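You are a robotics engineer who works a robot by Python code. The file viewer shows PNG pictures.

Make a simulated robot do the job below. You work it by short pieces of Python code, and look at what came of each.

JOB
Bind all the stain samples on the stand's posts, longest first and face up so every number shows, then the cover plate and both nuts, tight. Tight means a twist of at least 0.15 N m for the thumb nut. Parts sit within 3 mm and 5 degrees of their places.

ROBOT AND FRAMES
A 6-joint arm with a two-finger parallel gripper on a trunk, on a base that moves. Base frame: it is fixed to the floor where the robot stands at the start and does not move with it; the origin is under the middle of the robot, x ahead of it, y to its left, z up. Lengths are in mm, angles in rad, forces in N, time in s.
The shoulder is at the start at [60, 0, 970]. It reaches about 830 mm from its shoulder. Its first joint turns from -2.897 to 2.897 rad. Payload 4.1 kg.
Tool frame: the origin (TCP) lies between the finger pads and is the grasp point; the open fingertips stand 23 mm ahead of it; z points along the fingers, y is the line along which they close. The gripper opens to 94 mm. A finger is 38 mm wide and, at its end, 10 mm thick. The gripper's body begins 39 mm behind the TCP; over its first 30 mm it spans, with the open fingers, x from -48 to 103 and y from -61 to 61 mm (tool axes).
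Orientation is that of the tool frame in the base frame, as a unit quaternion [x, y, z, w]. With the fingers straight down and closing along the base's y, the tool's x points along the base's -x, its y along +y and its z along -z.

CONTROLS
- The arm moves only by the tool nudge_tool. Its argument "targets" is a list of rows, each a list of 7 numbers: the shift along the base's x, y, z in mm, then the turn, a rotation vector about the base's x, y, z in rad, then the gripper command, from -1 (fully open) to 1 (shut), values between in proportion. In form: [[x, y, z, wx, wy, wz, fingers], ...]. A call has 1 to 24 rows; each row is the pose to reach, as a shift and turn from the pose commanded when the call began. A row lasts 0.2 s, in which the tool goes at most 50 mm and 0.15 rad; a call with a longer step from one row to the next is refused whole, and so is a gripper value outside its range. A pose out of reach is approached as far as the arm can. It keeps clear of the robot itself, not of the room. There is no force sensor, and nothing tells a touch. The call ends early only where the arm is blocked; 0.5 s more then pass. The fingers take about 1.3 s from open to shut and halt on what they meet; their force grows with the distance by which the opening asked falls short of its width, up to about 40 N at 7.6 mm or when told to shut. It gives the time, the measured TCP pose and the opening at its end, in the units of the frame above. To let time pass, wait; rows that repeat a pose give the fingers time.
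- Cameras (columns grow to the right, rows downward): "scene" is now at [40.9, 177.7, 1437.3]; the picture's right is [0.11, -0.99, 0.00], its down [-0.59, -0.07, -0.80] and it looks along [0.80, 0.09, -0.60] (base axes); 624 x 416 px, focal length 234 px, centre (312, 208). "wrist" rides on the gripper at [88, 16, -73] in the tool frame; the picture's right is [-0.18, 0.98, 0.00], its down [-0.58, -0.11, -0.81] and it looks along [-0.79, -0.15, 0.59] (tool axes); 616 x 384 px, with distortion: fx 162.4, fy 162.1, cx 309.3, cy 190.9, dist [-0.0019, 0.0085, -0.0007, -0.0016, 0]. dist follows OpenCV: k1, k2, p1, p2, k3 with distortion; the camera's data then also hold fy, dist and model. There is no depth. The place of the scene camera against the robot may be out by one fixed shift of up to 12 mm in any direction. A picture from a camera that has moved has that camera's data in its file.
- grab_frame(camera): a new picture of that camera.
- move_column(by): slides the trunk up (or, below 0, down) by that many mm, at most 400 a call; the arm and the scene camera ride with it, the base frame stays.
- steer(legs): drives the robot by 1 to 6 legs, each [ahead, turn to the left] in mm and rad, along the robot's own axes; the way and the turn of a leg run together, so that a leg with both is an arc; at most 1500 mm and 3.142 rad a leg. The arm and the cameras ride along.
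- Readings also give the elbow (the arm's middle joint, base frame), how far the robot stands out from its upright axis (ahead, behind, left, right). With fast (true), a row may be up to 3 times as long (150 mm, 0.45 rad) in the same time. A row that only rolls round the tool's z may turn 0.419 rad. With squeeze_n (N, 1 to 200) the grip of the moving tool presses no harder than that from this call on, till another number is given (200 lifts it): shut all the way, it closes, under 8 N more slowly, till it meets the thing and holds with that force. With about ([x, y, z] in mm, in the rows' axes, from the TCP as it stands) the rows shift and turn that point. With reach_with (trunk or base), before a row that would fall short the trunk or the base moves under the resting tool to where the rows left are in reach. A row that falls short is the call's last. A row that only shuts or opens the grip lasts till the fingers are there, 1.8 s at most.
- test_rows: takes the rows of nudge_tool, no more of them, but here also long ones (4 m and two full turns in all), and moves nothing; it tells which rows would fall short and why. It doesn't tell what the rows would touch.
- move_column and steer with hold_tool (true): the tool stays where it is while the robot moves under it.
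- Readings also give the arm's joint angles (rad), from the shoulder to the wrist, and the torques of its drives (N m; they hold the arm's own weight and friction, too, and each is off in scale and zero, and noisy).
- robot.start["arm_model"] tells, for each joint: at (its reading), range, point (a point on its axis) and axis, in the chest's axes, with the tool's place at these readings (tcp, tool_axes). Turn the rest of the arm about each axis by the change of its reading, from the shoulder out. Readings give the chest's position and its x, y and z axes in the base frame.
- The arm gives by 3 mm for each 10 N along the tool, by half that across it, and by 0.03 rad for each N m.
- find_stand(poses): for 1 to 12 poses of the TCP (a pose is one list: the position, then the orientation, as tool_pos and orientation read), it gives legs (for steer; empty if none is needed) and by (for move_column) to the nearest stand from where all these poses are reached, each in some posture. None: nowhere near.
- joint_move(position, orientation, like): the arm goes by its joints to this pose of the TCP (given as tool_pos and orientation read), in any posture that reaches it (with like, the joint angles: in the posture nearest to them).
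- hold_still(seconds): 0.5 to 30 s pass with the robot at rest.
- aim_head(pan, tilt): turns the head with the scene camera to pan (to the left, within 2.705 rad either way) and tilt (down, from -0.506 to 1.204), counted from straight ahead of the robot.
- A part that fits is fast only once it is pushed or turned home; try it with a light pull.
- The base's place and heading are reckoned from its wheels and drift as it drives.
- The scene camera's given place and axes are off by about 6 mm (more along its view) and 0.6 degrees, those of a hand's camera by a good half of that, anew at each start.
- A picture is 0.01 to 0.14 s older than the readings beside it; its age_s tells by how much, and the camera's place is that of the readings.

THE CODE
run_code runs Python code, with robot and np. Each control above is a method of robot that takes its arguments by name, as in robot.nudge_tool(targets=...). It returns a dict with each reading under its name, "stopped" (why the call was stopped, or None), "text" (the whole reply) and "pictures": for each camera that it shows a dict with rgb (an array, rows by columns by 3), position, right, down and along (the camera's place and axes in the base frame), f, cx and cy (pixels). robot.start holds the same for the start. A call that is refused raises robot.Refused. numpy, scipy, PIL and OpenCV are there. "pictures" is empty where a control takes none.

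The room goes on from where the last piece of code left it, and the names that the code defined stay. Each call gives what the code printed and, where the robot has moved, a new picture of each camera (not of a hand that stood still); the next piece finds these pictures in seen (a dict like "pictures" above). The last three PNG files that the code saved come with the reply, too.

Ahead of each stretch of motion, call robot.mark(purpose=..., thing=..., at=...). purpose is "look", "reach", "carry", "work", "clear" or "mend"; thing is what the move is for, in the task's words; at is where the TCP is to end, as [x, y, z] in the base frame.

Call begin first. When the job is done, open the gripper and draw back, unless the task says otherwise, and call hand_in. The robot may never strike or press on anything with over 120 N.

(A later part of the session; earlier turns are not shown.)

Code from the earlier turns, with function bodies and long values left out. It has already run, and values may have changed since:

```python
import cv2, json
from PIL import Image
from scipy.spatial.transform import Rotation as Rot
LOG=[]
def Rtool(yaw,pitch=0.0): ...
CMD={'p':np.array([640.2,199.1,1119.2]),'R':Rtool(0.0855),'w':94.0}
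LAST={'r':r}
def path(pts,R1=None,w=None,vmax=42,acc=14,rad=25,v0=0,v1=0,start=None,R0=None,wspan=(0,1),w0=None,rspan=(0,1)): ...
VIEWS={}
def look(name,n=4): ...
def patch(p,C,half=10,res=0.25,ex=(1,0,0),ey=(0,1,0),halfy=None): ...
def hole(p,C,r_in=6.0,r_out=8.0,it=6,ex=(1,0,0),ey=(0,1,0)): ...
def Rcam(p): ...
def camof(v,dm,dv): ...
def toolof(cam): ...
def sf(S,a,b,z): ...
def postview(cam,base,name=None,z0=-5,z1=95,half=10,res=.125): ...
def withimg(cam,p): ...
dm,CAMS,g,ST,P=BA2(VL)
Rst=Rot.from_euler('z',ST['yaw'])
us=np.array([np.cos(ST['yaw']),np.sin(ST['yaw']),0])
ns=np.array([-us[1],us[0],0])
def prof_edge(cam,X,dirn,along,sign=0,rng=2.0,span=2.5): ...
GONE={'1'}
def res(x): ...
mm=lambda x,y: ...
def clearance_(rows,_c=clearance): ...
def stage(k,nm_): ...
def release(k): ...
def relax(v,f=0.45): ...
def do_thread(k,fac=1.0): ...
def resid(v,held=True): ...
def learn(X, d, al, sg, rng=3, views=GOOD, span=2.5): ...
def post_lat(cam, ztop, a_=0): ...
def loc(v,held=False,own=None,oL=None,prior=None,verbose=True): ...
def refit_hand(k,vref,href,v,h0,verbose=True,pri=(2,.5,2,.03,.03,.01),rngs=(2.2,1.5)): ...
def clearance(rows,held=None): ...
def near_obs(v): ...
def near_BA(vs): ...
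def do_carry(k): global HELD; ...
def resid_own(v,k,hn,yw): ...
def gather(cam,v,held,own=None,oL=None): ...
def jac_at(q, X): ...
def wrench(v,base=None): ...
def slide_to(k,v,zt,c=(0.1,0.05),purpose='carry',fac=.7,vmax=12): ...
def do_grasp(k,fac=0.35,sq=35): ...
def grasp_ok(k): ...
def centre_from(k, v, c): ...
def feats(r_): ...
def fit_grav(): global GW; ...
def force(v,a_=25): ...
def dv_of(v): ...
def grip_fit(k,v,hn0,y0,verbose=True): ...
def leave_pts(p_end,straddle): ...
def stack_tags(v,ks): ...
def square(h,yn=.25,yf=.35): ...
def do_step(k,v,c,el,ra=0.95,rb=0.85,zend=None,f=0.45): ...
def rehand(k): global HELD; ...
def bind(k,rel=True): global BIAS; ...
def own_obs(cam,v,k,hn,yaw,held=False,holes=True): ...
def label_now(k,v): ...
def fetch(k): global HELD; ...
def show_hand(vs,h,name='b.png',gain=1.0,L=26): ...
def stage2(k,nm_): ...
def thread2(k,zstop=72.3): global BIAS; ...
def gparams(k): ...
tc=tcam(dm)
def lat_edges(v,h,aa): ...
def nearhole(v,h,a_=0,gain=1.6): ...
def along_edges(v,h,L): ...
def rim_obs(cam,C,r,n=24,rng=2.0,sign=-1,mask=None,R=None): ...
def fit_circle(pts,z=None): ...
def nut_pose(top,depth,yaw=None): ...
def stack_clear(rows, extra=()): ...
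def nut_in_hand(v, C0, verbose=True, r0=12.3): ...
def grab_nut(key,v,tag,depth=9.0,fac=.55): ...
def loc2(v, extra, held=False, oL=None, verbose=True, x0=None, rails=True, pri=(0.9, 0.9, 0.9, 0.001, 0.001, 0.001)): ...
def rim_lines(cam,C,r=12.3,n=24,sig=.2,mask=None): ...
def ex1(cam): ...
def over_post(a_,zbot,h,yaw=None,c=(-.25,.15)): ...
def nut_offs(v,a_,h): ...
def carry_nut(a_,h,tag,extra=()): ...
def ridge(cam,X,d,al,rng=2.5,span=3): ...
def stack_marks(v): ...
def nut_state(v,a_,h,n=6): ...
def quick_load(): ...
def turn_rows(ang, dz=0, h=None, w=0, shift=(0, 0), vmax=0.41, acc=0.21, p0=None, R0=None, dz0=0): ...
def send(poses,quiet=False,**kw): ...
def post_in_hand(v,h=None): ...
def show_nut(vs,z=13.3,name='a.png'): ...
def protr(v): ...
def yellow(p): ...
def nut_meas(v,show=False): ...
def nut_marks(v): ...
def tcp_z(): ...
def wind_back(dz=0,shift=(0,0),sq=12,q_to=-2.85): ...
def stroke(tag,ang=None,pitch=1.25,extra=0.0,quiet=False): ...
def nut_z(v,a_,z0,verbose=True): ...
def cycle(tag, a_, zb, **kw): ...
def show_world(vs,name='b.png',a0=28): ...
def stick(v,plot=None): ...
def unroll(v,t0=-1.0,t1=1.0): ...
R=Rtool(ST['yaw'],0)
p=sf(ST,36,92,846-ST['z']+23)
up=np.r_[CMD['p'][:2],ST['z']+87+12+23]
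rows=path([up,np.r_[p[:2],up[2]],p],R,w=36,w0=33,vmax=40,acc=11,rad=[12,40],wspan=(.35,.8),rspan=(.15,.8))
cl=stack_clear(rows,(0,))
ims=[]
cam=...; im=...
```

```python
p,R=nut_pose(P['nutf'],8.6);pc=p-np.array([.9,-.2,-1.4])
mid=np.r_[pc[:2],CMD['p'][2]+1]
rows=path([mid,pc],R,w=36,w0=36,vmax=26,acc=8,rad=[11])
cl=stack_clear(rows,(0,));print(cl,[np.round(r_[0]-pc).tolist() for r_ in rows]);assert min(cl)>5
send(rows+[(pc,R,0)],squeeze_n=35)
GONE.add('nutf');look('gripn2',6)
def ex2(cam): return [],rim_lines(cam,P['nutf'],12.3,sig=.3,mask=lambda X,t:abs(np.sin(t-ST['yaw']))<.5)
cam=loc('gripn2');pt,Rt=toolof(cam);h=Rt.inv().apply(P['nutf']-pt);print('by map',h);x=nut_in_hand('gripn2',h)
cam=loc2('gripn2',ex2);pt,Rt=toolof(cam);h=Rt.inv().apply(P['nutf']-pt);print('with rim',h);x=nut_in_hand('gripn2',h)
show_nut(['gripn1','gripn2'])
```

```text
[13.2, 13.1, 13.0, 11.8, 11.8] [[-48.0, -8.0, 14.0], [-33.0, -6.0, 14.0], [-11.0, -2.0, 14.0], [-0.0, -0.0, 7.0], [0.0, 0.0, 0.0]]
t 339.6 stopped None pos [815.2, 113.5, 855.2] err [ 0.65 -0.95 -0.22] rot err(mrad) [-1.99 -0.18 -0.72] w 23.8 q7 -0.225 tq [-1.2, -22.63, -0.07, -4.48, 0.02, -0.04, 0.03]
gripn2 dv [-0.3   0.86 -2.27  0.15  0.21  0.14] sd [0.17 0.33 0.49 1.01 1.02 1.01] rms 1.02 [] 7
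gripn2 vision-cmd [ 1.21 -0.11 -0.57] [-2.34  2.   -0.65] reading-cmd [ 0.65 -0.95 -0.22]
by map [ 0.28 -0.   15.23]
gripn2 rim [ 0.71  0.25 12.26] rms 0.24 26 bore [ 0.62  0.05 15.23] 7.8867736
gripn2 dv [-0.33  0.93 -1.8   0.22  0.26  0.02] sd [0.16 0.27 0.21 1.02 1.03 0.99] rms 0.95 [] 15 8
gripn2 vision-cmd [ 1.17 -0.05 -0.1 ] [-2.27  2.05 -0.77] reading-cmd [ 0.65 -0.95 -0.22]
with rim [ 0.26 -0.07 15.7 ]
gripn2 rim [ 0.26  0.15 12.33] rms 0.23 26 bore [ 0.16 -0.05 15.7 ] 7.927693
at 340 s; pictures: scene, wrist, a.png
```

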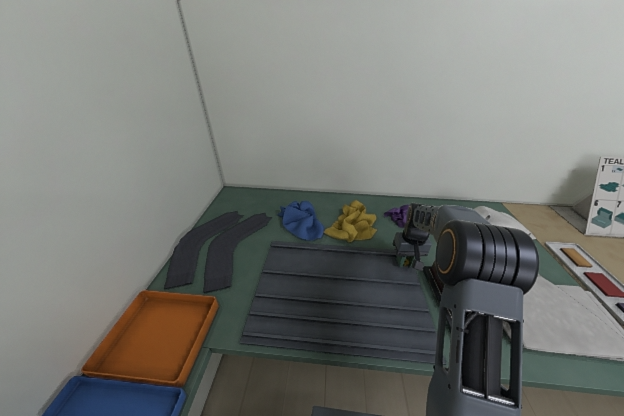

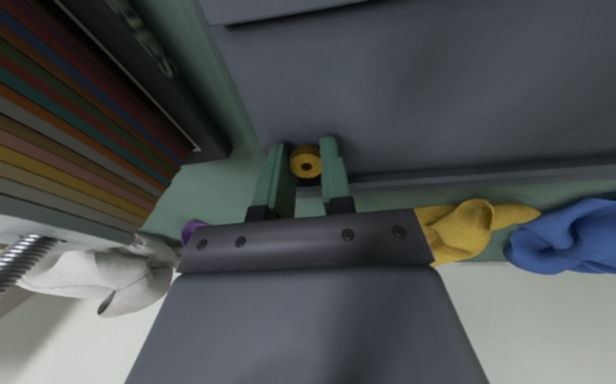

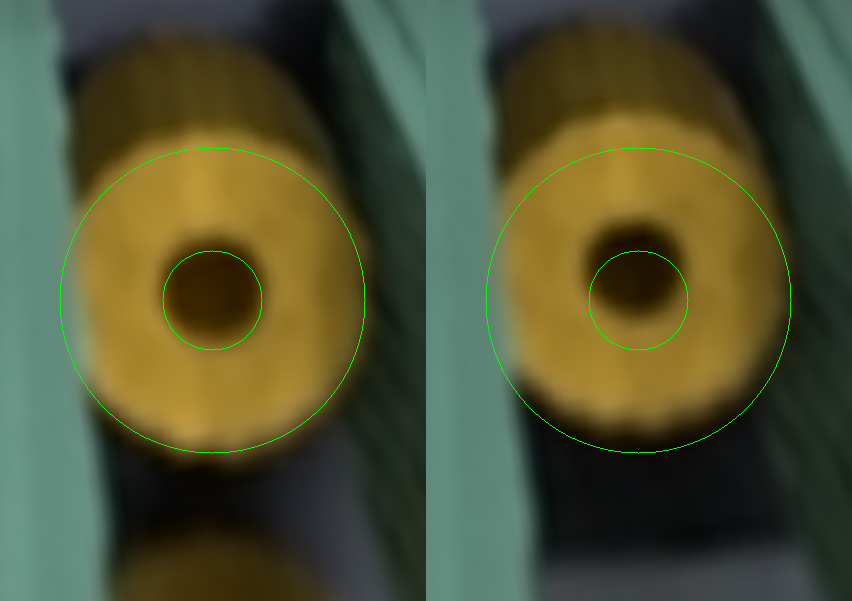

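```python
NH=np.array([0.4,0.15,15.45]);NHT=14.0
carry_nut(50,NH,'hovn2',extra=(0,))
cam=loc('hovn2',oL=.3);b=hole(withimg(tc,VIEWS['hovn2']),NH,5.2,7);print('bore',b[0],b[2]);nut_offs('hovn2',50,NH);stack_marks('hovn2');stack_marks('setn1c');print(force('hovn2'))
ims=[]
for z in(87,83.1):
    im,A,B=patch(cam,sf(ST,0,0,z),half=18,halfy=16,res=.05,ex=-us,ey=-ns);im=np.clip(im*1.3,0,255).astype(np.uint8).copy();cv2.circle(im,(320,360),64 if z==87 else 247,(255,0,0),1);ims.append(im)
Image.fromarray(np.hstack(ims)).save('a.png')
pts=rim_obs(cam,sf(ST,0,0,83.1),12.3,n=36,sign=0);x,rms=fit_circle(pts);print('nut1 rim',Rst.inv().apply(np.r_[x[:2],0]-sf(ST,0,0,0))[:2],x[2],rms,len(pts))
```

```text
[11.8, 13.4, 24.8, 46.8, 33.0, 23.7, 20.9, 15.3, 13.2] [[92.0, 91.0, 5.0], [92.0, 91.0, 26.0], [92.0, 91.0, 57.0], [87.0, 82.0, 94.0], [72.0, 50.0, 109.0], [59.0, 22.0, 109.0], [50.0, 4.0, 105.0], [49.0, 1.0, 98.0], [49.0, 1.0, 96.0]]
t 341.7 stopped None pos [789.2, 16.1, 957.5] err [ 0.43 -1.63  0.72] rot err(mrad) [ 0.    1.   -3.72] w 23.8 q7 -0.419 tq [-1.24, -20.67, -0.02, -4.93, -0.11, 0.0, 0.08]
hovn2 dv [-0.49 -0.37 -0.2  -0.5   0.42 -0.56] sd [0.23 0.27 0.21 1.02 1.04 0.95] rms 0.41 [] 30
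hovn2 vision-cmd [ 0.72 -0.98  0.78] [-2.09  2.56 -3.32] reading-cmd [ 0.43 -1.63  0.72]
bore [ 0.38  0.   15.45] 7.9869823
nut bottom [-1.16 -0.23 92.08] axis tilt mrad [1.91 1.77]
numpy/_core/fromnumeric.py:3860: RuntimeWarning: Mean of empty slice.
  return _methods._mean(a, axis=axis, dtype=dtype,
numpy/_core/_methods.py:144: RuntimeWarning: invalid value encountered in scalar divide
  ret = ret.dtype.type(ret / rcount)
hovn2 [-39.  12. 192.] [ 0.71 -0.79  3.2    nan   nan   nan] [-0.06 -0.29   nan   nan]
setn1c [-87.   3. 173.] [ 0.64 -1.18 -0.26  0.12  0.1  -0.12] [ 0.33  0.07 -0.08  0.05]
[ 0.1  0.3 -0.3]
nut1 rim [-0.34 -0.12] 12.631801990781117 0.6203723035284768 36
at 342 s; pictures: scene, wrist, a.png
```

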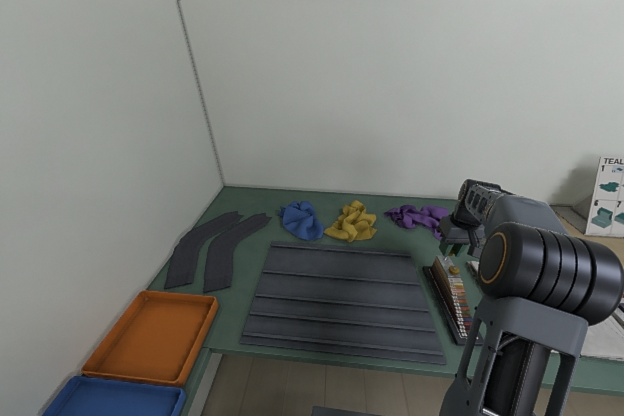

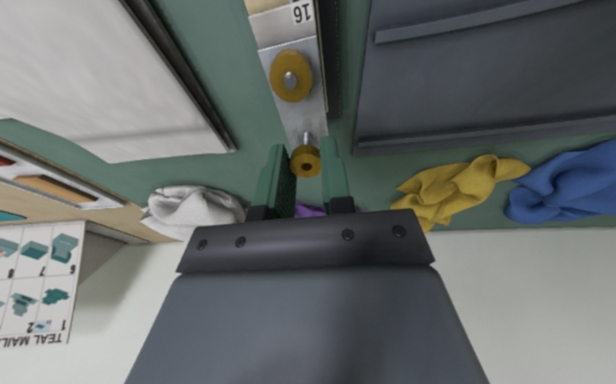

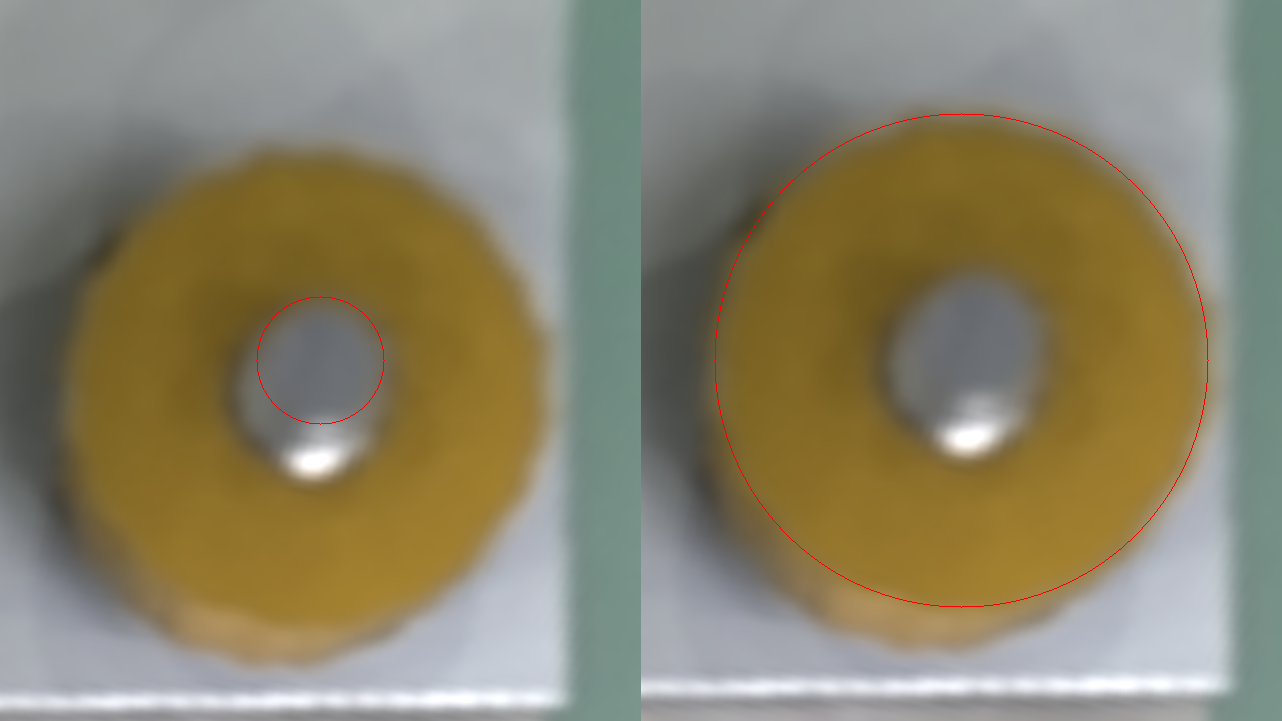

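```python
b,ax=nut_offs('hovn2',50,NH);rx=relax('hovn2',.45);print(rx)
d=np.array([-0.05,0.05,0])-(b-rx);d[2]=0
p0=CMD['p']+Rst.apply(d);R=CMD['R'];z=b[2]-rx[2]
send([(p0+[0,0,zz-z],R,0) for zz in(90.3,88,85.5,83.6)])
look('setn2',6);loc('setn2',oL=.3);b,ax=nut_offs('setn2',50,NH);print(force('setn2'),hole(withimg(tc,VIEWS['setn2']),NH,5.2,7)[0])
```

```text
nut bottom [-1.16 -0.23 92.08] axis tilt mrad [1.91 1.77]
[-0.16 -0.19  0.44]
t 342.7 stopped None pos [790.8, 16.3, 947.6] err [ 1.11 -1.69 -1.15] rot err(mrad) [ 0.    1.   -3.72] w 23.8 q7 -0.417 tq [-0.75, -21.18, -0.08, -4.66, 0.0, -0.03, 0.04]
setn2 dv [ 0.3  -0.25  0.01 -0.41  0.13 -0.63] sd [0.21 0.26 0.2  0.98 0.96 0.97] rms 0.43 [] 30
setn2 vision-cmd [ 0.54 -1.44 -0.24] [-1.06  3.41 -3.21] reading-cmd [ 1.11 -1.69 -1.15]
nut bottom [-0.49 -0.52 83.02] axis tilt mrad [2.56 0.6 ]
[ 0.1  0.3 -0.1] [ 0.38  0.02 15.45]
at 343 s; pictures: scene, wrist
```

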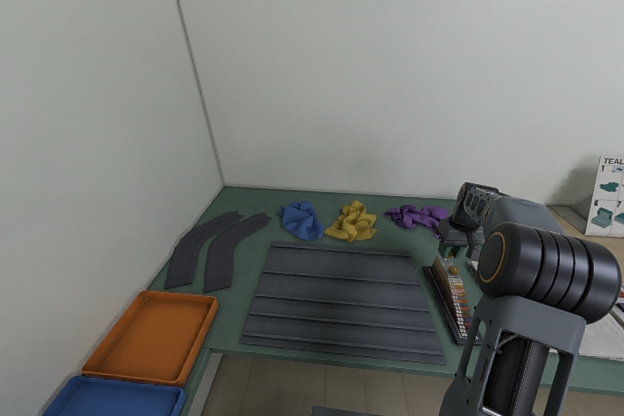

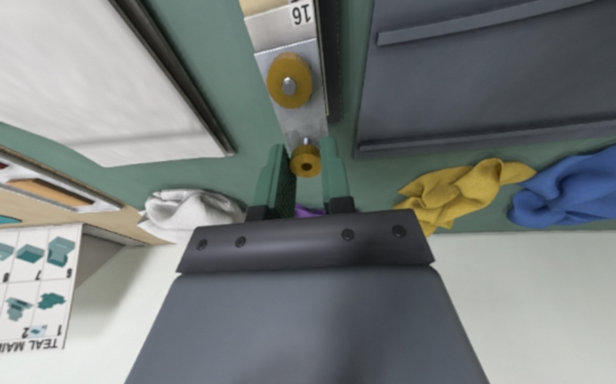

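```python
q=LAST['r']['joint angles'][6]
rows=turn_rows(-2.85-q,dz=75.6-b[2],h=NH,shift=Rst.apply([.25,.35,0])[:2])
print(stack_clear(rows,(0,)))
rows+=[(rows[-1][0]+[0,0,-1.4],rows[-1][1],0),(rows[-1][0]+[0,0,-2.7],rows[-1][1],0)]
try: send(rows)
except robot.Refused as e: print(e);send(rows,fast=True)
F=quick_load();print(F);look('setn2b',4);stick('setn2b')
show_nut(['setn2','setn2b'],z=15.45)
```

```text
[7.9, 7.5, 7.5, 7.9, 8.1, 7.9, 7.3]
t 344.8 stopped None pos [788.3, 17.3, 939.9] err [-0.88 -1.49  1.27] rot err(mrad) [-5.42 -3.76  0.73] w 23.8 q7 -2.852 tq [-2.79, -17.98, -0.17, -3.63, 0.58, -0.31, 0.02]
[-2.2 -2.2  6.2]
setn2b post near base 6.32 far top -1.79 len 8.11 | chroma 6.50 0.15 len 6.35
at 345 s; pictures: scene, wrist, a.png
```

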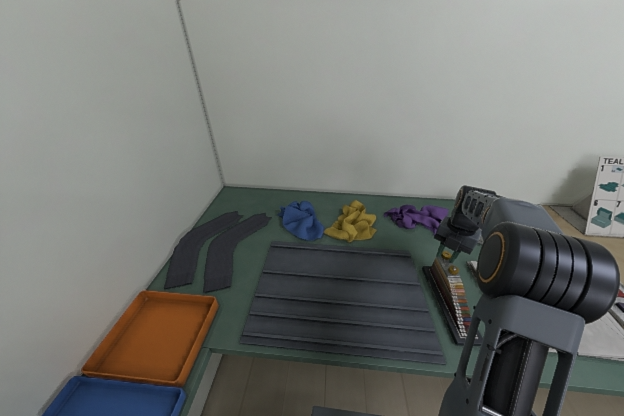

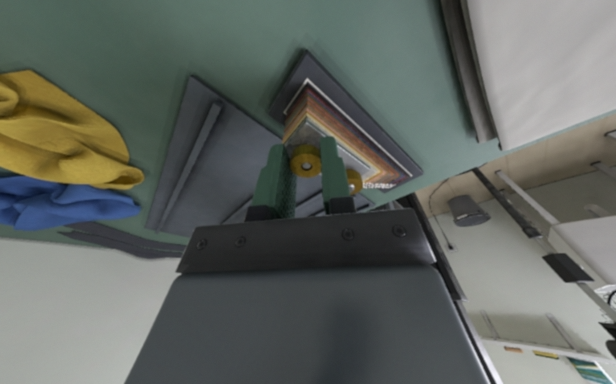

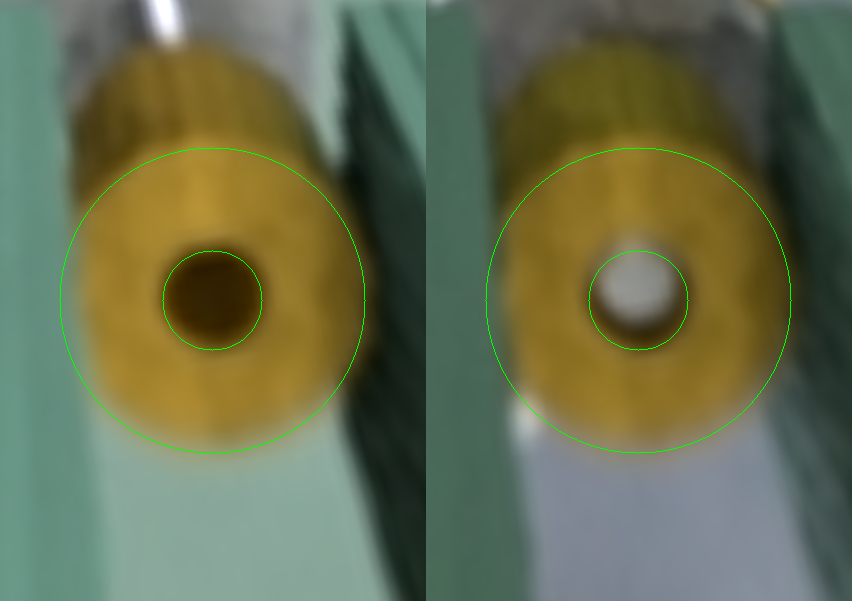

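```python
robot.mark(purpose='work',thing='second thumb nut',at=list(map(float,CMD['p'])))
send(turn_rows(5.7,dz=-.7,h=NH,shift=Rst.apply([-.25,-.3,0])[:2]));F=quick_load();print(F);look('tn2a',4);stick('tn2a');nut_marks('setn2b');nut_marks('tn2a')
loc2('tn2a',lambda c:([],[]),oL=.3,pri=(.9,.9,.9,.002,.002,.01));print('TCP',Rst.inv().apply(toolof(CAMS['tn2a'])[0]-sf(ST,50,0,0)),tcp_z())
show_nut(['setn2b','tn2a'],z=15.45)
```

```text
t 348.2 stopped None pos [788.7, 18.3, 938.5] err [-0.15  0.06  0.57] rot err(mrad) [-2.05  2.94 -8.56] w 23.8 q7 2.855 tq [-3.09, -20.19, 0.01, -4.57, 0.49, -0.16, 0.07]
[-1.8 -2.4  2.2]
tn2a post near base 6.69 far top -2.01 len 8.71 | chroma 5.70 -0.40 len 6.10
setn2b far rim -9.99 near bottom 22.71 post 3.60 | post-far 13.59 post-nb -19.11
tn2a far rim -9.93 near bottom 22.53 post 2.50 | post-far 12.44 post-nb -20.03
tn2a dv [ 0.91  0.06 -0.38 -0.45 -4.99  1.07] sd [0.47 0.42 0.42 1.36 2.77 1.46] rms 0.61 [] 38 0
tn2a vision-cmd [-0.25 -1.27  0.95] [-2.18 -0.38 -5.79] reading-cmd [-0.15  0.06  0.57]
TCP [ -1.54   0.05 102.85] 101.89292732867932
at 348 s; pictures: scene, wrist, a.png
```

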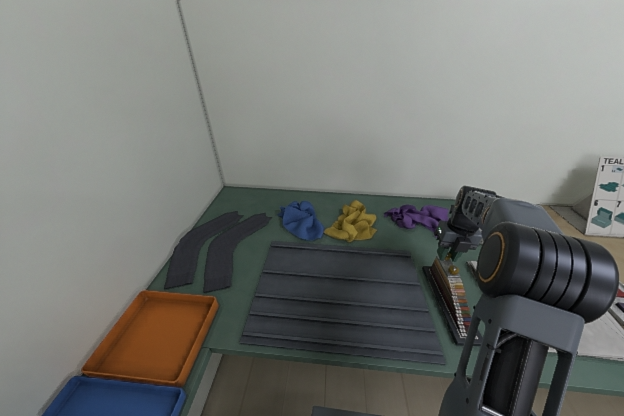

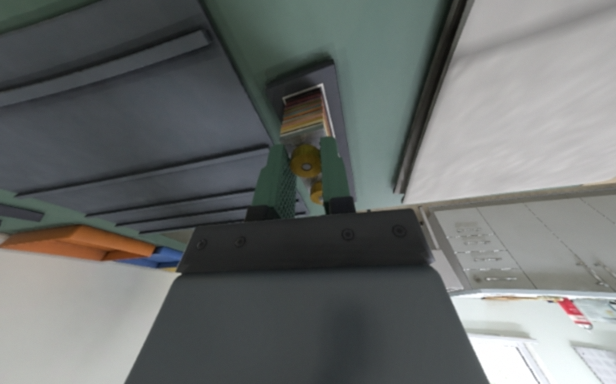

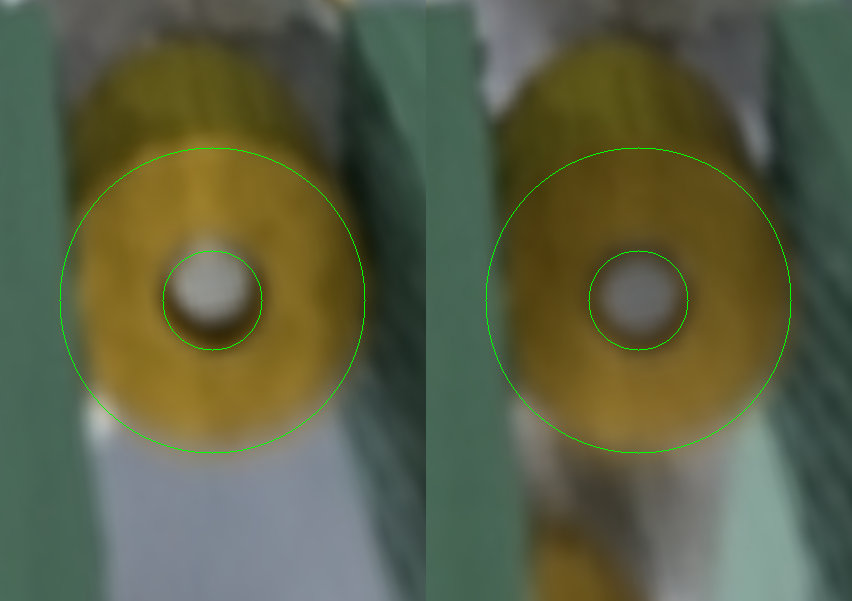

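```python
sh=(CMD['R'].apply(NH))[:2]+Rst.apply([-.2,-.3,0])[:2];dz=-.55
for i in range(3):
    wind_back(dz=dz,shift=sh,sq=25);F0=quick_load();ang=2.85-LAST['r']['joint angles'][6]
    send(turn_rows(ang,dz=-1.25*ang/2/np.pi),quiet=True);F=quick_load();tag='tn2b%d'%i;look(tag,4);r=LAST['r']
    print('t',r['clock'],r['stopped'],'w',r['gripper_width'],'t7',r['joint torques'][6],'load',F0,F,'cmd z %.2f'%tcp_z());L_=stick(tag);nut_marks(tag)
    sh=Rst.apply(np.r_[np.clip((F[:2]+F0[:2])*.04,-.25,.25),0])[:2];dz=0
    if abs(r['joint torques'][6]-.05)>.13 or np.abs(F).max()>8: break
show_nut(['tn2a']+['tn2b%d'%j for j in range(i+1)],z=13.7)
```

```text
t 356.6 None w 23.9 t7 0.09 load [-0.   0.1  0.3] [-0.1 -0.   3.6] cmd z 100.21
tn2b0 post near base 5.21 far top -3.09 len 8.30 | chroma 4.75 -2.80 len 7.55
tn2b0 far rim -11.19 near bottom 21.45 post 0.42 | post-far 11.60 post-nb -21.03
t 365.9 None w 23.9 t7 0.02 load [-0.3 -2.2 -2. ] [-0.6  0.2 -4.3] cmd z 99.07
tn2b1 post near base 3.78 far top -5.49 len 9.27 | chroma 3.80 -5.50 len 9.30
tn2b1 far rim -13.09 near bottom 20.17 post -1.73 | post-far 11.36 post-nb -21.90
t 374.5 None w 24.1 t7 0.06 load [-2.3 -0.4  0.8] [-1.1  0.1 -1.7] cmd z 97.94
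tn2b2 post near base 5.23 far top -4.86 len 10.10 | chroma 5.35 -4.90 len 10.25
tn2b2 far rim -11.33 near bottom 21.39 post -0.04 | post-far 11.30 post-nb -21.43
at 374 s; pictures: scene, wrist, a.png
```

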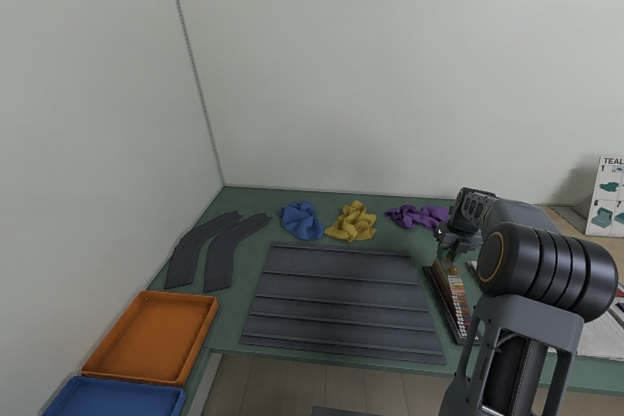

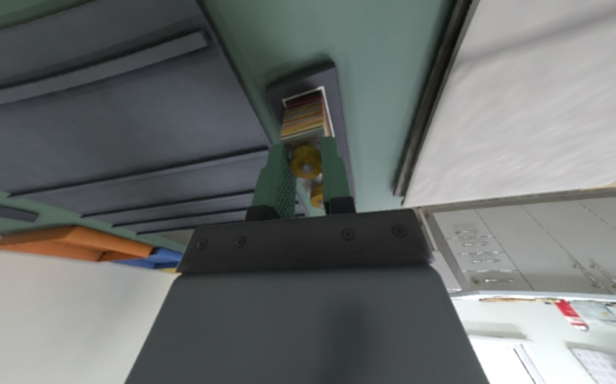

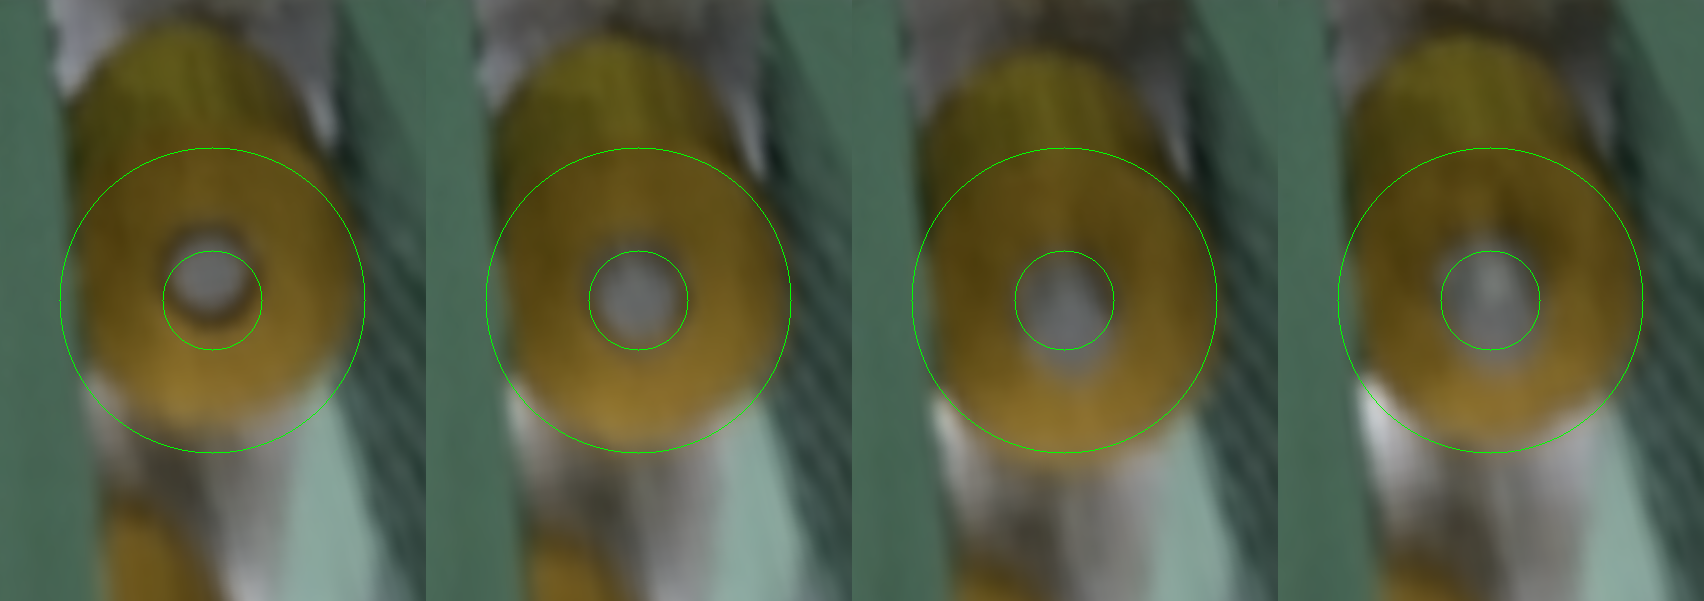

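```python
wind_back(dz=0,shift=sh,sq=30);print(quick_load(),LAST['r']['joint torques'])
tot=0
for ang in[2.0]+[.28]*9:
    r=send(turn_rows(ang,dz=-1.25*ang/2/np.pi),quiet=True);tot+=ang
    print('turned %.2f'%tot,'q7',r['joint angles'][6],'w',r['gripper_width'],'t7',r['joint torques'][6],'lag %.1f'%(1e3*(Rot.from_quat(r['orientation'])*CMD['R'].inv()).as_rotvec()[2]),'load',quick_load())
    look('m%.2f'%tot,3)
    if r['joint torques'][6]>.2: break
```

```text
[0.  0.3 3.8] [-0.96, -19.05, -0.15, -4.07, 0.0, -0.08, 0.02]
turned 2.00 q7 -0.846 w 23.9 t7 0.08 lag -1.6 load [-1.1 -0.2  2.3]
turned 2.28 q7 -0.574 w 23.9 t7 0.22 lag 8.5 load [ 0.4 -0.7  0.6]
at 382 s; pictures: scene, wrist
```

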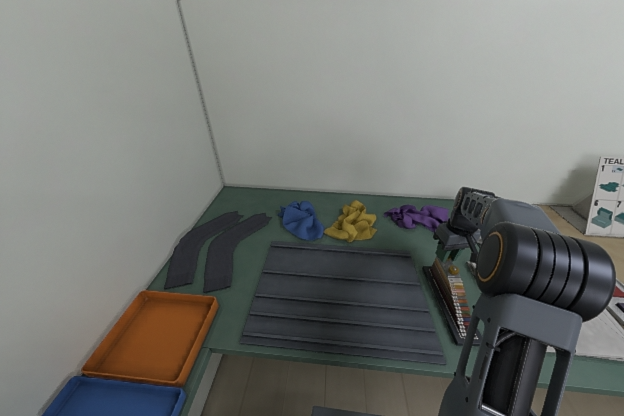

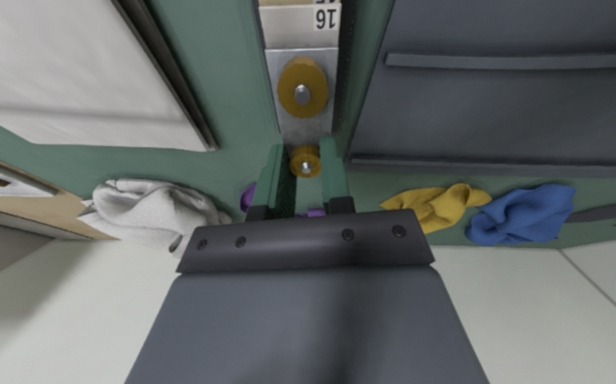

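```python
for ang in[.1,.1,.1]:
    r=send(turn_rows(ang),quiet=True);tot+=ang
    print('turned %.2f'%tot,'q7',r['joint angles'][6],'w',r['gripper_width'],'t7',r['joint torques'][6],'lag %.1f'%(1e3*(Rot.from_quat(r['orientation'])*CMD['R'].inv()).as_rotvec()[2]),'load',quick_load())
    look('m%.2f'%tot,4)
    if r['joint torques'][6]>.36: break
vs=[v for v in VIEWS if v.startswith('m2.')];print(vs)
ims=[np.clip(VIEWS[v]['f32'][135:185,282:332]*1.7,0,255).astype(np.uint8) for v in vs]
Image.fromarray(np.hstack(ims)).resize((50*len(vs)*8,50*8),Image.BICUBIC).save('a.png')
```

```text
turned 2.38 q7 -0.469 w 23.9 t7 0.24 lag 5.6 load [ 1.5 -1.1  1.7]
turned 2.48 q7 -0.37 w 23.9 t7 0.29 lag 1.1 load [ 2.2 -1.   1.8]
turned 2.58 q7 -0.276 w 23.9 t7 0.2 lag 7.0 load [ 0.6 -0.6  2.7]
['m2.00', 'm2.28', 'm2.38', 'm2.48', 'm2.58']
at 384 s; pictures: scene, wrist, a.png
```

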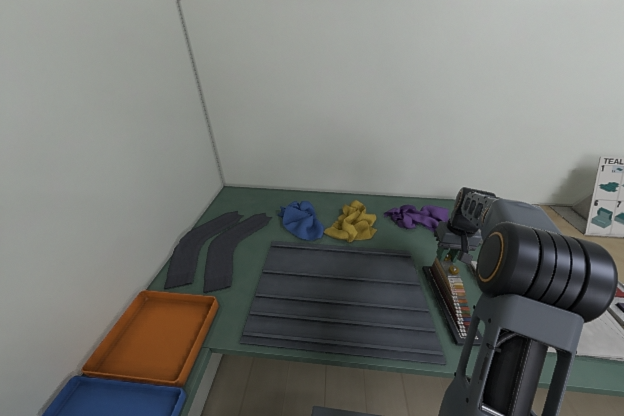

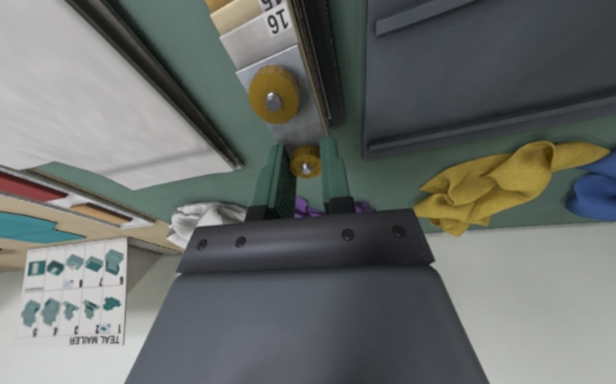

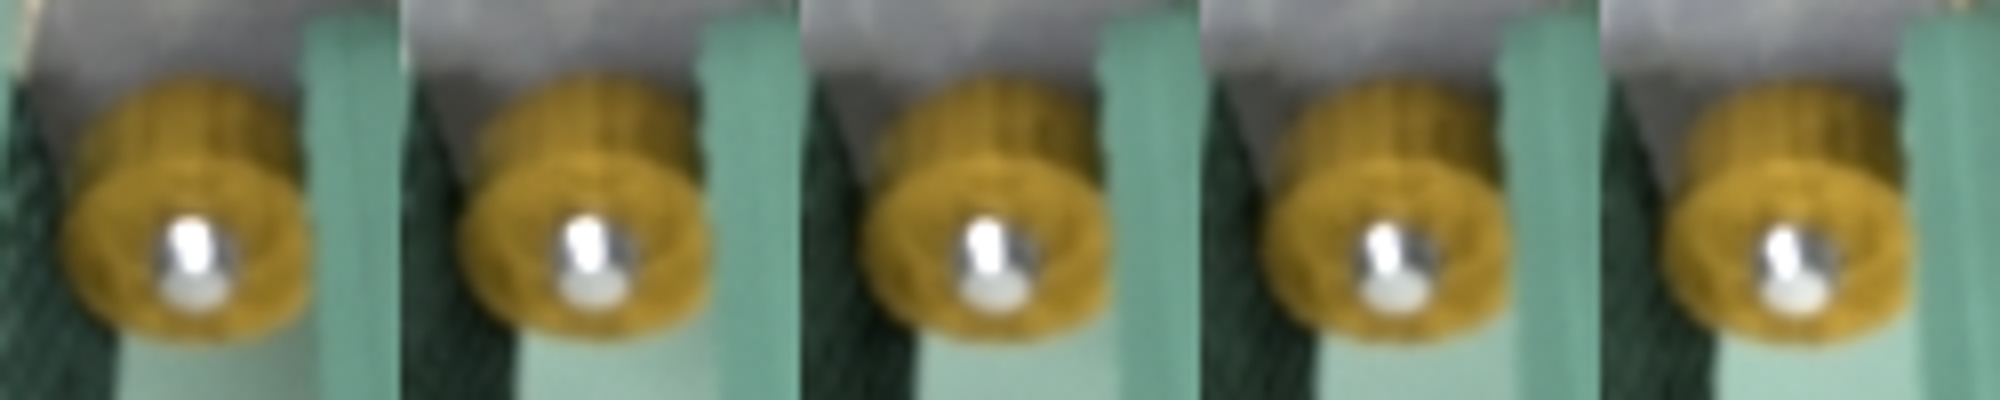

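```python
for j,ang in enumerate([.1,.1]):
    r=send(turn_rows(ang),quiet=True,**(dict(squeeze_n=200) if j==0 else {}));tot+=ang
    print('turned %.2f'%tot,'q7',r['joint angles'][6],'w',r['gripper_width'],'t7',r['joint torques'][6],'lag %.1f'%(1e3*(Rot.from_quat(r['orientation'])*CMD['R'].inv()).as_rotvec()[2]),'load',quick_load())
    look('m%.2f'%tot,4)
vs=[v for v in VIEWS if v.startswith('m2.')];rowsI=[]
for v in vs:
    th,zs,im=unroll(v);I=im[...,0];hp=I-cv2.GaussianBlur(I,(0,0),sigmaX=18,sigmaY=.1);hp=cv2.GaussianBlur(hp,(0,0),sigmaX=1,sigmaY=14)
    a=np.clip(im*1.6,0,255).astype(np.uint8)[::2];b=np.clip(128+hp*18,0,255).astype(np.uint8)[::2];row=np.hstack([a,np.dstack([b]*3)]).copy();cv2.putText(row,v,(4,14),0,.5,(255,255,255),1);rowsI.append(row)
Image.fromarray(np.vstack(rowsI)).resize((1400,int(sum(r_.shape[0] for r_ in rowsI)*1.2))).save('a.png')
z7=[l['r']['joint torques'][6] for l in LOG if l['r']['gripper_width']>30];print('free zero',np.mean(z7),np.std(z7),len(z7))
```

```text
turned 2.68 q7 -0.173 w 23.9 t7 0.19 lag 5.0 load [ 0.2 -0.7  2.2]
turned 2.78 q7 -0.068 w 23.8 t7 0.16 lag 4.9 load [-0.2 -2.7  0.2]
m2.00 far rim -10.66 near bottom 22.29 post 3.70 | post-far 14.36 post-nb -18.59
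m2.28 far rim -10.56 near bottom 22.53 post 3.64 | post-far 14.21 post-nb -18.89
m2.38 far rim -10.74 near bottom 22.26 post 3.27 | post-far 14.00 post-nb -19.00
m2.48 far rim -10.80 near bottom 22.01 post 1.54 | post-far 12.34 post-nb -20.46
m2.58 far rim -10.98 near bottom 21.74 post 0.46 | post-far 11.44 post-nb -21.28
m2.68 far rim -11.47 near bottom 21.53 post -0.77 | post-far 10.71 post-nb -22.30
m2.78 far rim -11.84 near bottom 21.32 post -1.79 | post-far 10.05 post-nb -23.10
free zero 0.035683453237410075 0.0323659462152134 139
at 385 s; pictures: scene, wrist, a.png
```

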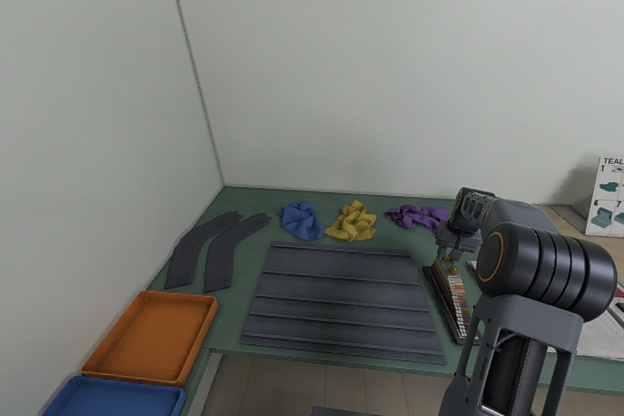

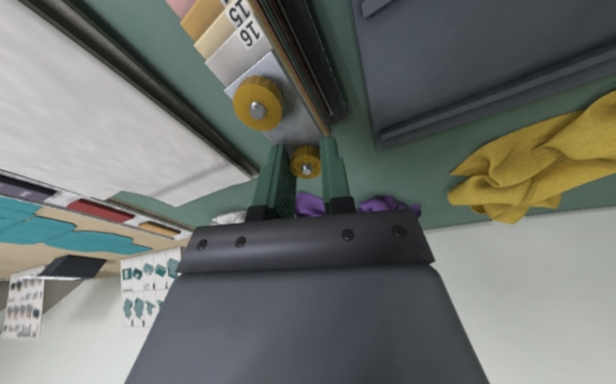

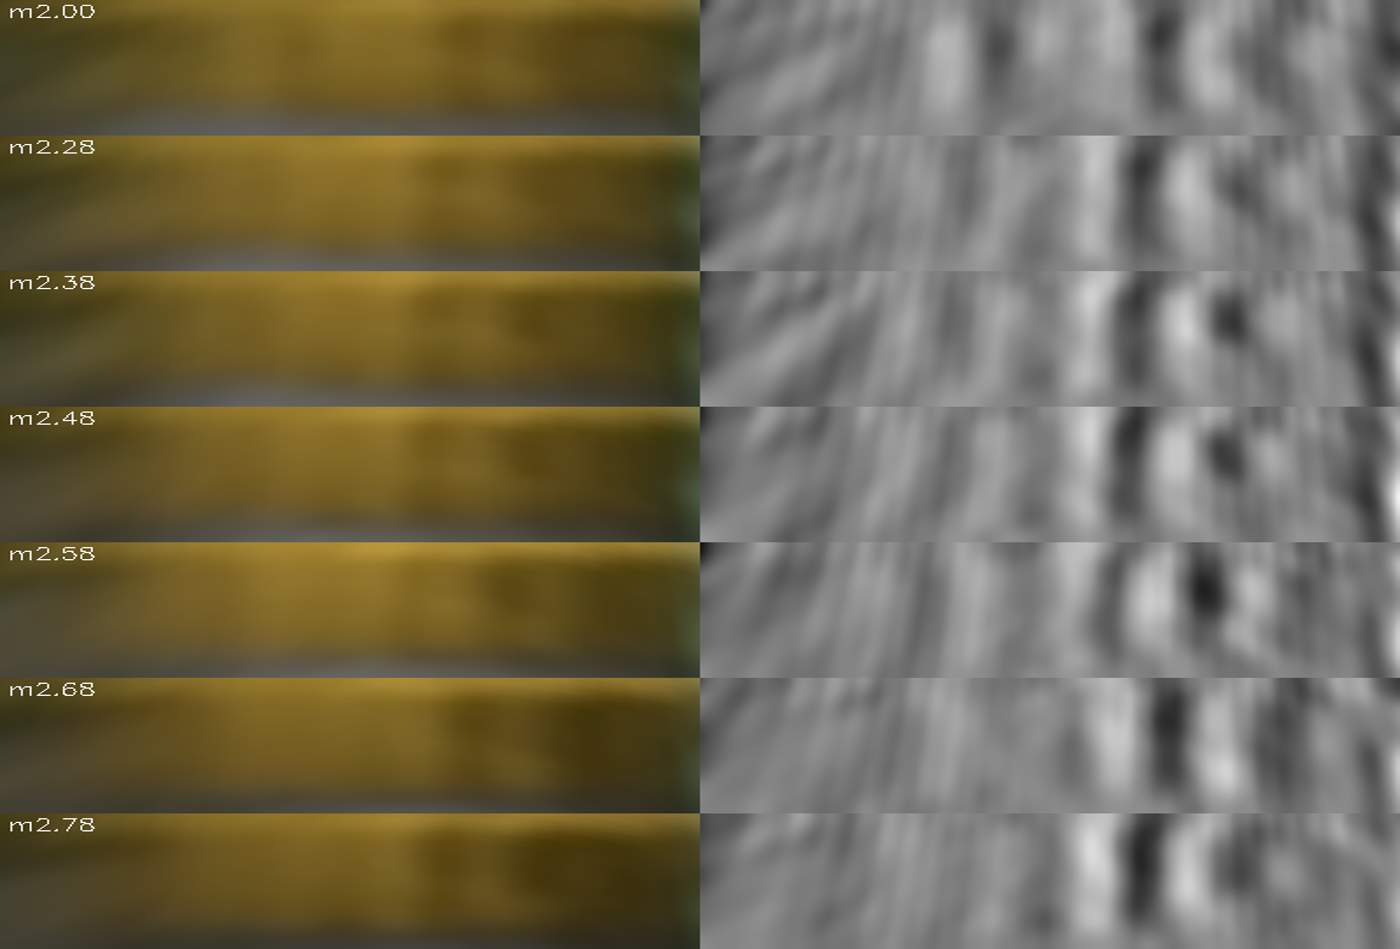

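```python
rowsI=[]
for v in['k0','k1','k2','k3','tn1g2','tn1g3','tn1g4','tn1h']:
    th,zs,im=unroll(v);I=im[...,0];hp=I-cv2.GaussianBlur(I,(0,0),sigmaX=14,sigmaY=.1);hp=cv2.GaussianBlur(hp,(0,0),sigmaX=1,sigmaY=18)
    a=np.clip(im*1.4,0,255).astype(np.uint8)[::2];b=np.clip(128+hp*(22 if v[0]=='k' else 55),0,255).astype(np.uint8)[::2];row=np.hstack([a,np.dstack([b]*3)]).copy();cv2.putText(row,v,(4,14),0,.5,(255,255,255),1);rowsI.append(row)
    pr=hp[(zs>2.5)&(zs<8)].mean(0)*np.hanning(len(th));s=(pr*np.exp(-1j*24*th)).sum()/len(th)*4;print('   24-tooth amp %.2f  ridge at %.3f rad'%(abs(s),-np.angle(s)/24))
Image.fromarray(np.vstack(rowsI)).resize((1400,int(sum(r_.shape[0] for r_ in rowsI)*1.2))).save('a.png')
for v in vs:
    th,zs,im=unroll(v);I=im[...,0];hp=I-cv2.GaussianBlur(I,(0,0),sigmaX=14,sigmaY=.1);pr=hp[(zs>2.5)&(zs<8)].mean(0)*np.hanning(len(th));s=(pr*np.exp(-1j*24*th)).sum()/len(th)*4;print('   24-tooth amp %.2f  ridge at %.3f rad'%(abs(s),-np.angle(s)/24))
```

```text
k0 far rim -12.27 near bottom 20.64 post 0.15 | post-far 12.42 post-nb -20.49
   24-tooth amp 2.00  ridge at -0.059 rad
k1 far rim -12.71 near bottom 20.54 post 1.48 | post-far 14.19 post-nb -19.07
   24-tooth amp 1.62  ridge at -0.018 rad
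k2 far rim -12.50 near bottom 20.89 post 0.62 | post-far 13.11 post-nb -20.27
   24-tooth amp 2.75  ridge at -0.077 rad
k3 far rim -12.00 near bottom 21.21 post -0.67 | post-far 11.33 post-nb -21.88
   24-tooth amp 2.05  ridge at 0.005 rad
tn1g2 far rim -13.22 near bottom 20.28 post -0.80 | post-far 12.42 post-nb -21.08
   24-tooth amp 0.82  ridge at -0.118 rad
tn1g3 far rim -13.62 near bottom 19.90 post -0.40 | post-far 13.22 post-nb -20.30
   24-tooth amp 0.62  ridge at -0.085 rad
tn1g4 far rim -11.08 near bottom 21.61 post 1.77 | post-far 12.85 post-nb -19.84
   24-tooth amp 0.48  ridge at -0.035 rad
tn1h far rim -11.77 near bottom 21.17 post 0.99 | post-far 12.76 post-nb -20.18
   24-tooth amp 0.53  ridge at -0.093 rad
m2.00 far rim -10.66 near bottom 22.29 post 3.70 | post-far 14.36 post-nb -18.59
   24-tooth amp 1.01  ridge at -0.053 rad
m2.28 far rim -10.56 near bottom 22.53 post 3.64 | post-far 14.21 post-nb -18.89
   24-tooth amp 1.25  ridge at -0.127 rad
m2.38 far rim -10.74 near bottom 22.26 post 3.27 | post-far 14.00 post-nb -19.00
   24-tooth amp 1.48  ridge at 0.111 rad
m2.48 far rim -10.80 near bottom 22.01 post 1.54 | post-far 12.34 post-nb -20.46
   24-tooth amp 1.51  ridge at 0.096 rad
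m2.58 far rim -10.98 near bottom 21.74 post 0.46 | post-far 11.44 post-nb -21.28
   24-tooth amp 1.53  ridge at 0.042 rad
m2.68 far rim -11.47 near bottom 21.53 post -0.77 | post-far 10.71 post-nb -22.30
   24-tooth amp 1.19  ridge at -0.056 rad
m2.78 far rim -11.84 near bottom 21.32 post -1.79 | post-far 10.05 post-nb -23.10
   24-tooth amp 1.59  ridge at 0.126 rad
at 385 s; pictures: a.png
```

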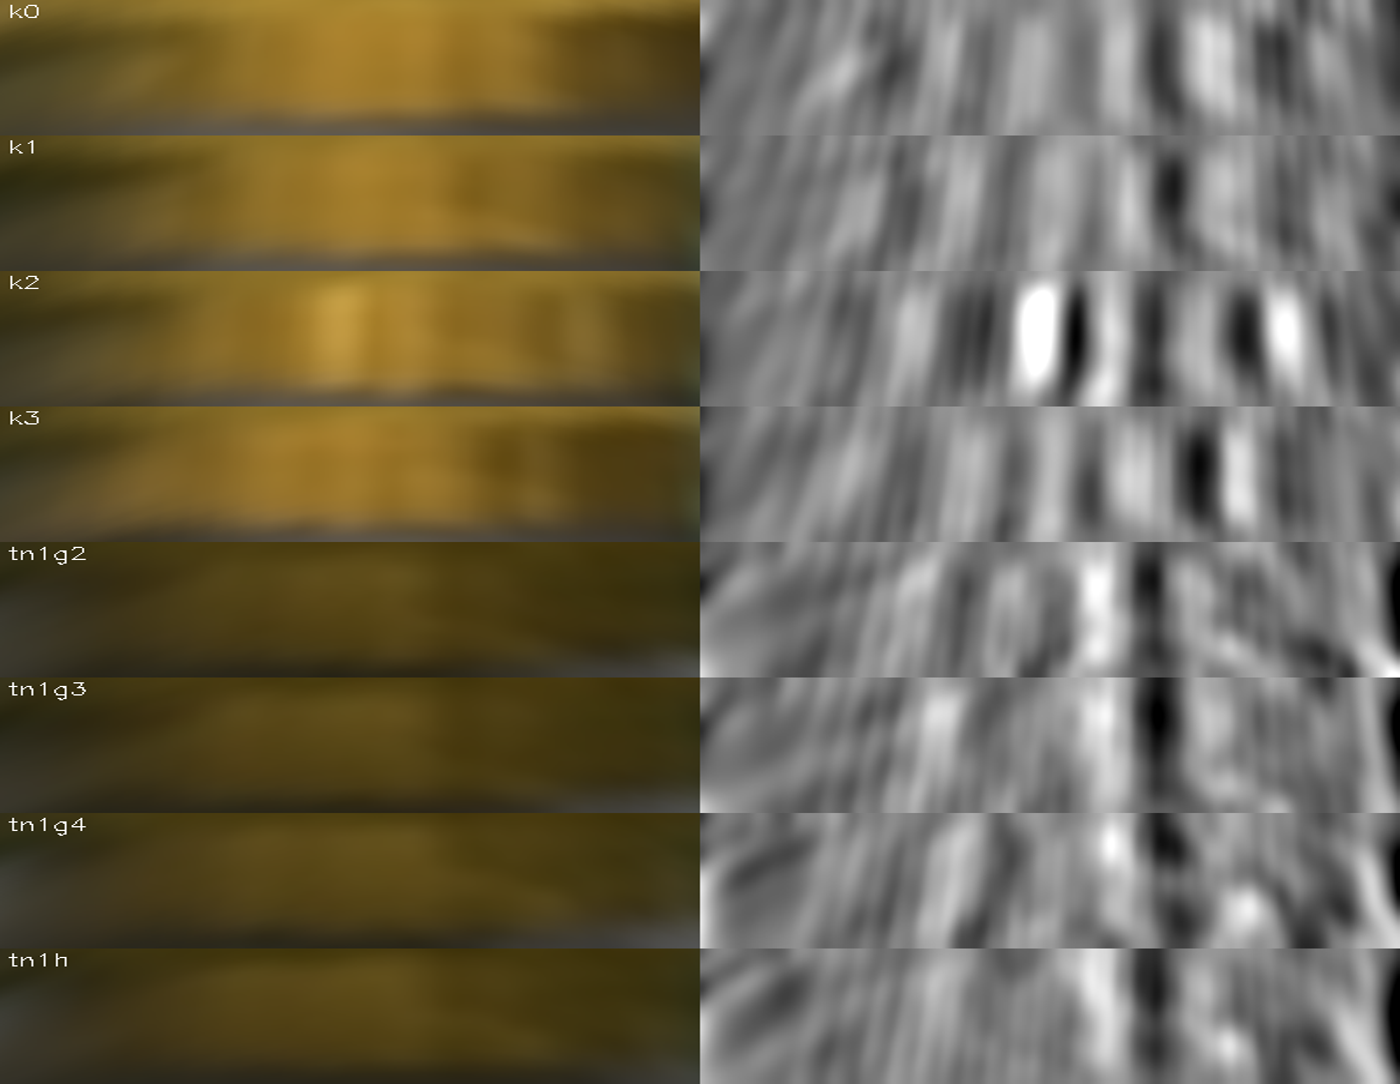

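```python
G0=set(GONE)
for v in['setn1c','k0','k1','k2','k3']+vs:
    if v[0] in 'ks': GONE.discard('nutf')
    else: GONE.add('nutf')
    best=None
    for it in range(2):
        x0=np.zeros(6) if best is None else best
        cam=loc2(v,lambda c:([],[]),oL=.3,pri=(1.2,1.2,1.2,.002,.002,.02),verbose=False,x0=x0)
        c0=camof(v,dm,np.zeros(6));best=np.r_[cam['position']-c0['position'],Rot.from_matrix(Rcam(cam)@Rcam(c0).T).as_rotvec()]
    pt,Rt=toolof(cam);print(v,'t7',VIEWS[v]['r']['joint torques'][6],'lag mrad %.1f'%(1e3*(Rt*VIEWS[v]['Rcmd'].inv()).as_rotvec()[2]),'TCP',Rst.inv().apply(pt-sf(ST,0,0,0)))
GONE.clear();GONE.update(G0)
ims=[]
for v in('m2.28','m2.58'):
    cam=CAMS[v];im,A,B=patch(cam,sf(ST,25,0,83.1),half=44,halfy=20,res=.08,ex=-us,ey=-ns);im=np.clip(im*1.5,0,255).astype(np.uint8).copy()
    for a_ in(0,50): cv2.circle(im,(250,int((69-a_)/.08)),int(12.35/.08),(255,0,0),1)
    ims.append(im)
Image.fromarray(np.hstack(ims)).save('a.png')
```

```text
setn1c t7 0.05 lag mrad -5.0 TCP [  0.84  -0.08 102.04]
k0 t7 0.07 lag mrad -5.4 TCP [-0.22  0.22 97.24]
k1 t7 0.09 lag mrad 1.5 TCP [-0.01 -0.02 96.97]
k2 t7 0.24 lag mrad 16.3 TCP [ 0.45 -0.02 97.  ]
k3 t7 0.18 lag mrad 3.4 TCP [ 0.59 -0.09 97.16]
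m2.00 t7 0.08 lag mrad 2.8 TCP [50.57  0.53 98.65]
m2.28 t7 0.22 lag mrad 11.4 TCP [50.98  0.09 98.37]
m2.38 t7 0.24 lag mrad 9.0 TCP [50.57  2.09 98.74]
m2.48 t7 0.29 lag mrad 8.0 TCP [50.32 -0.06 98.33]
m2.58 t7 0.2 lag mrad 14.5 TCP [50.23 -0.1  98.22]
m2.68 t7 0.19 lag mrad 5.8 TCP [49.97 -0.07 97.99]
m2.78 t7 0.16 lag mrad 13.2 TCP [49.84 -0.09 97.84]
at 385 s; pictures: a.png
```

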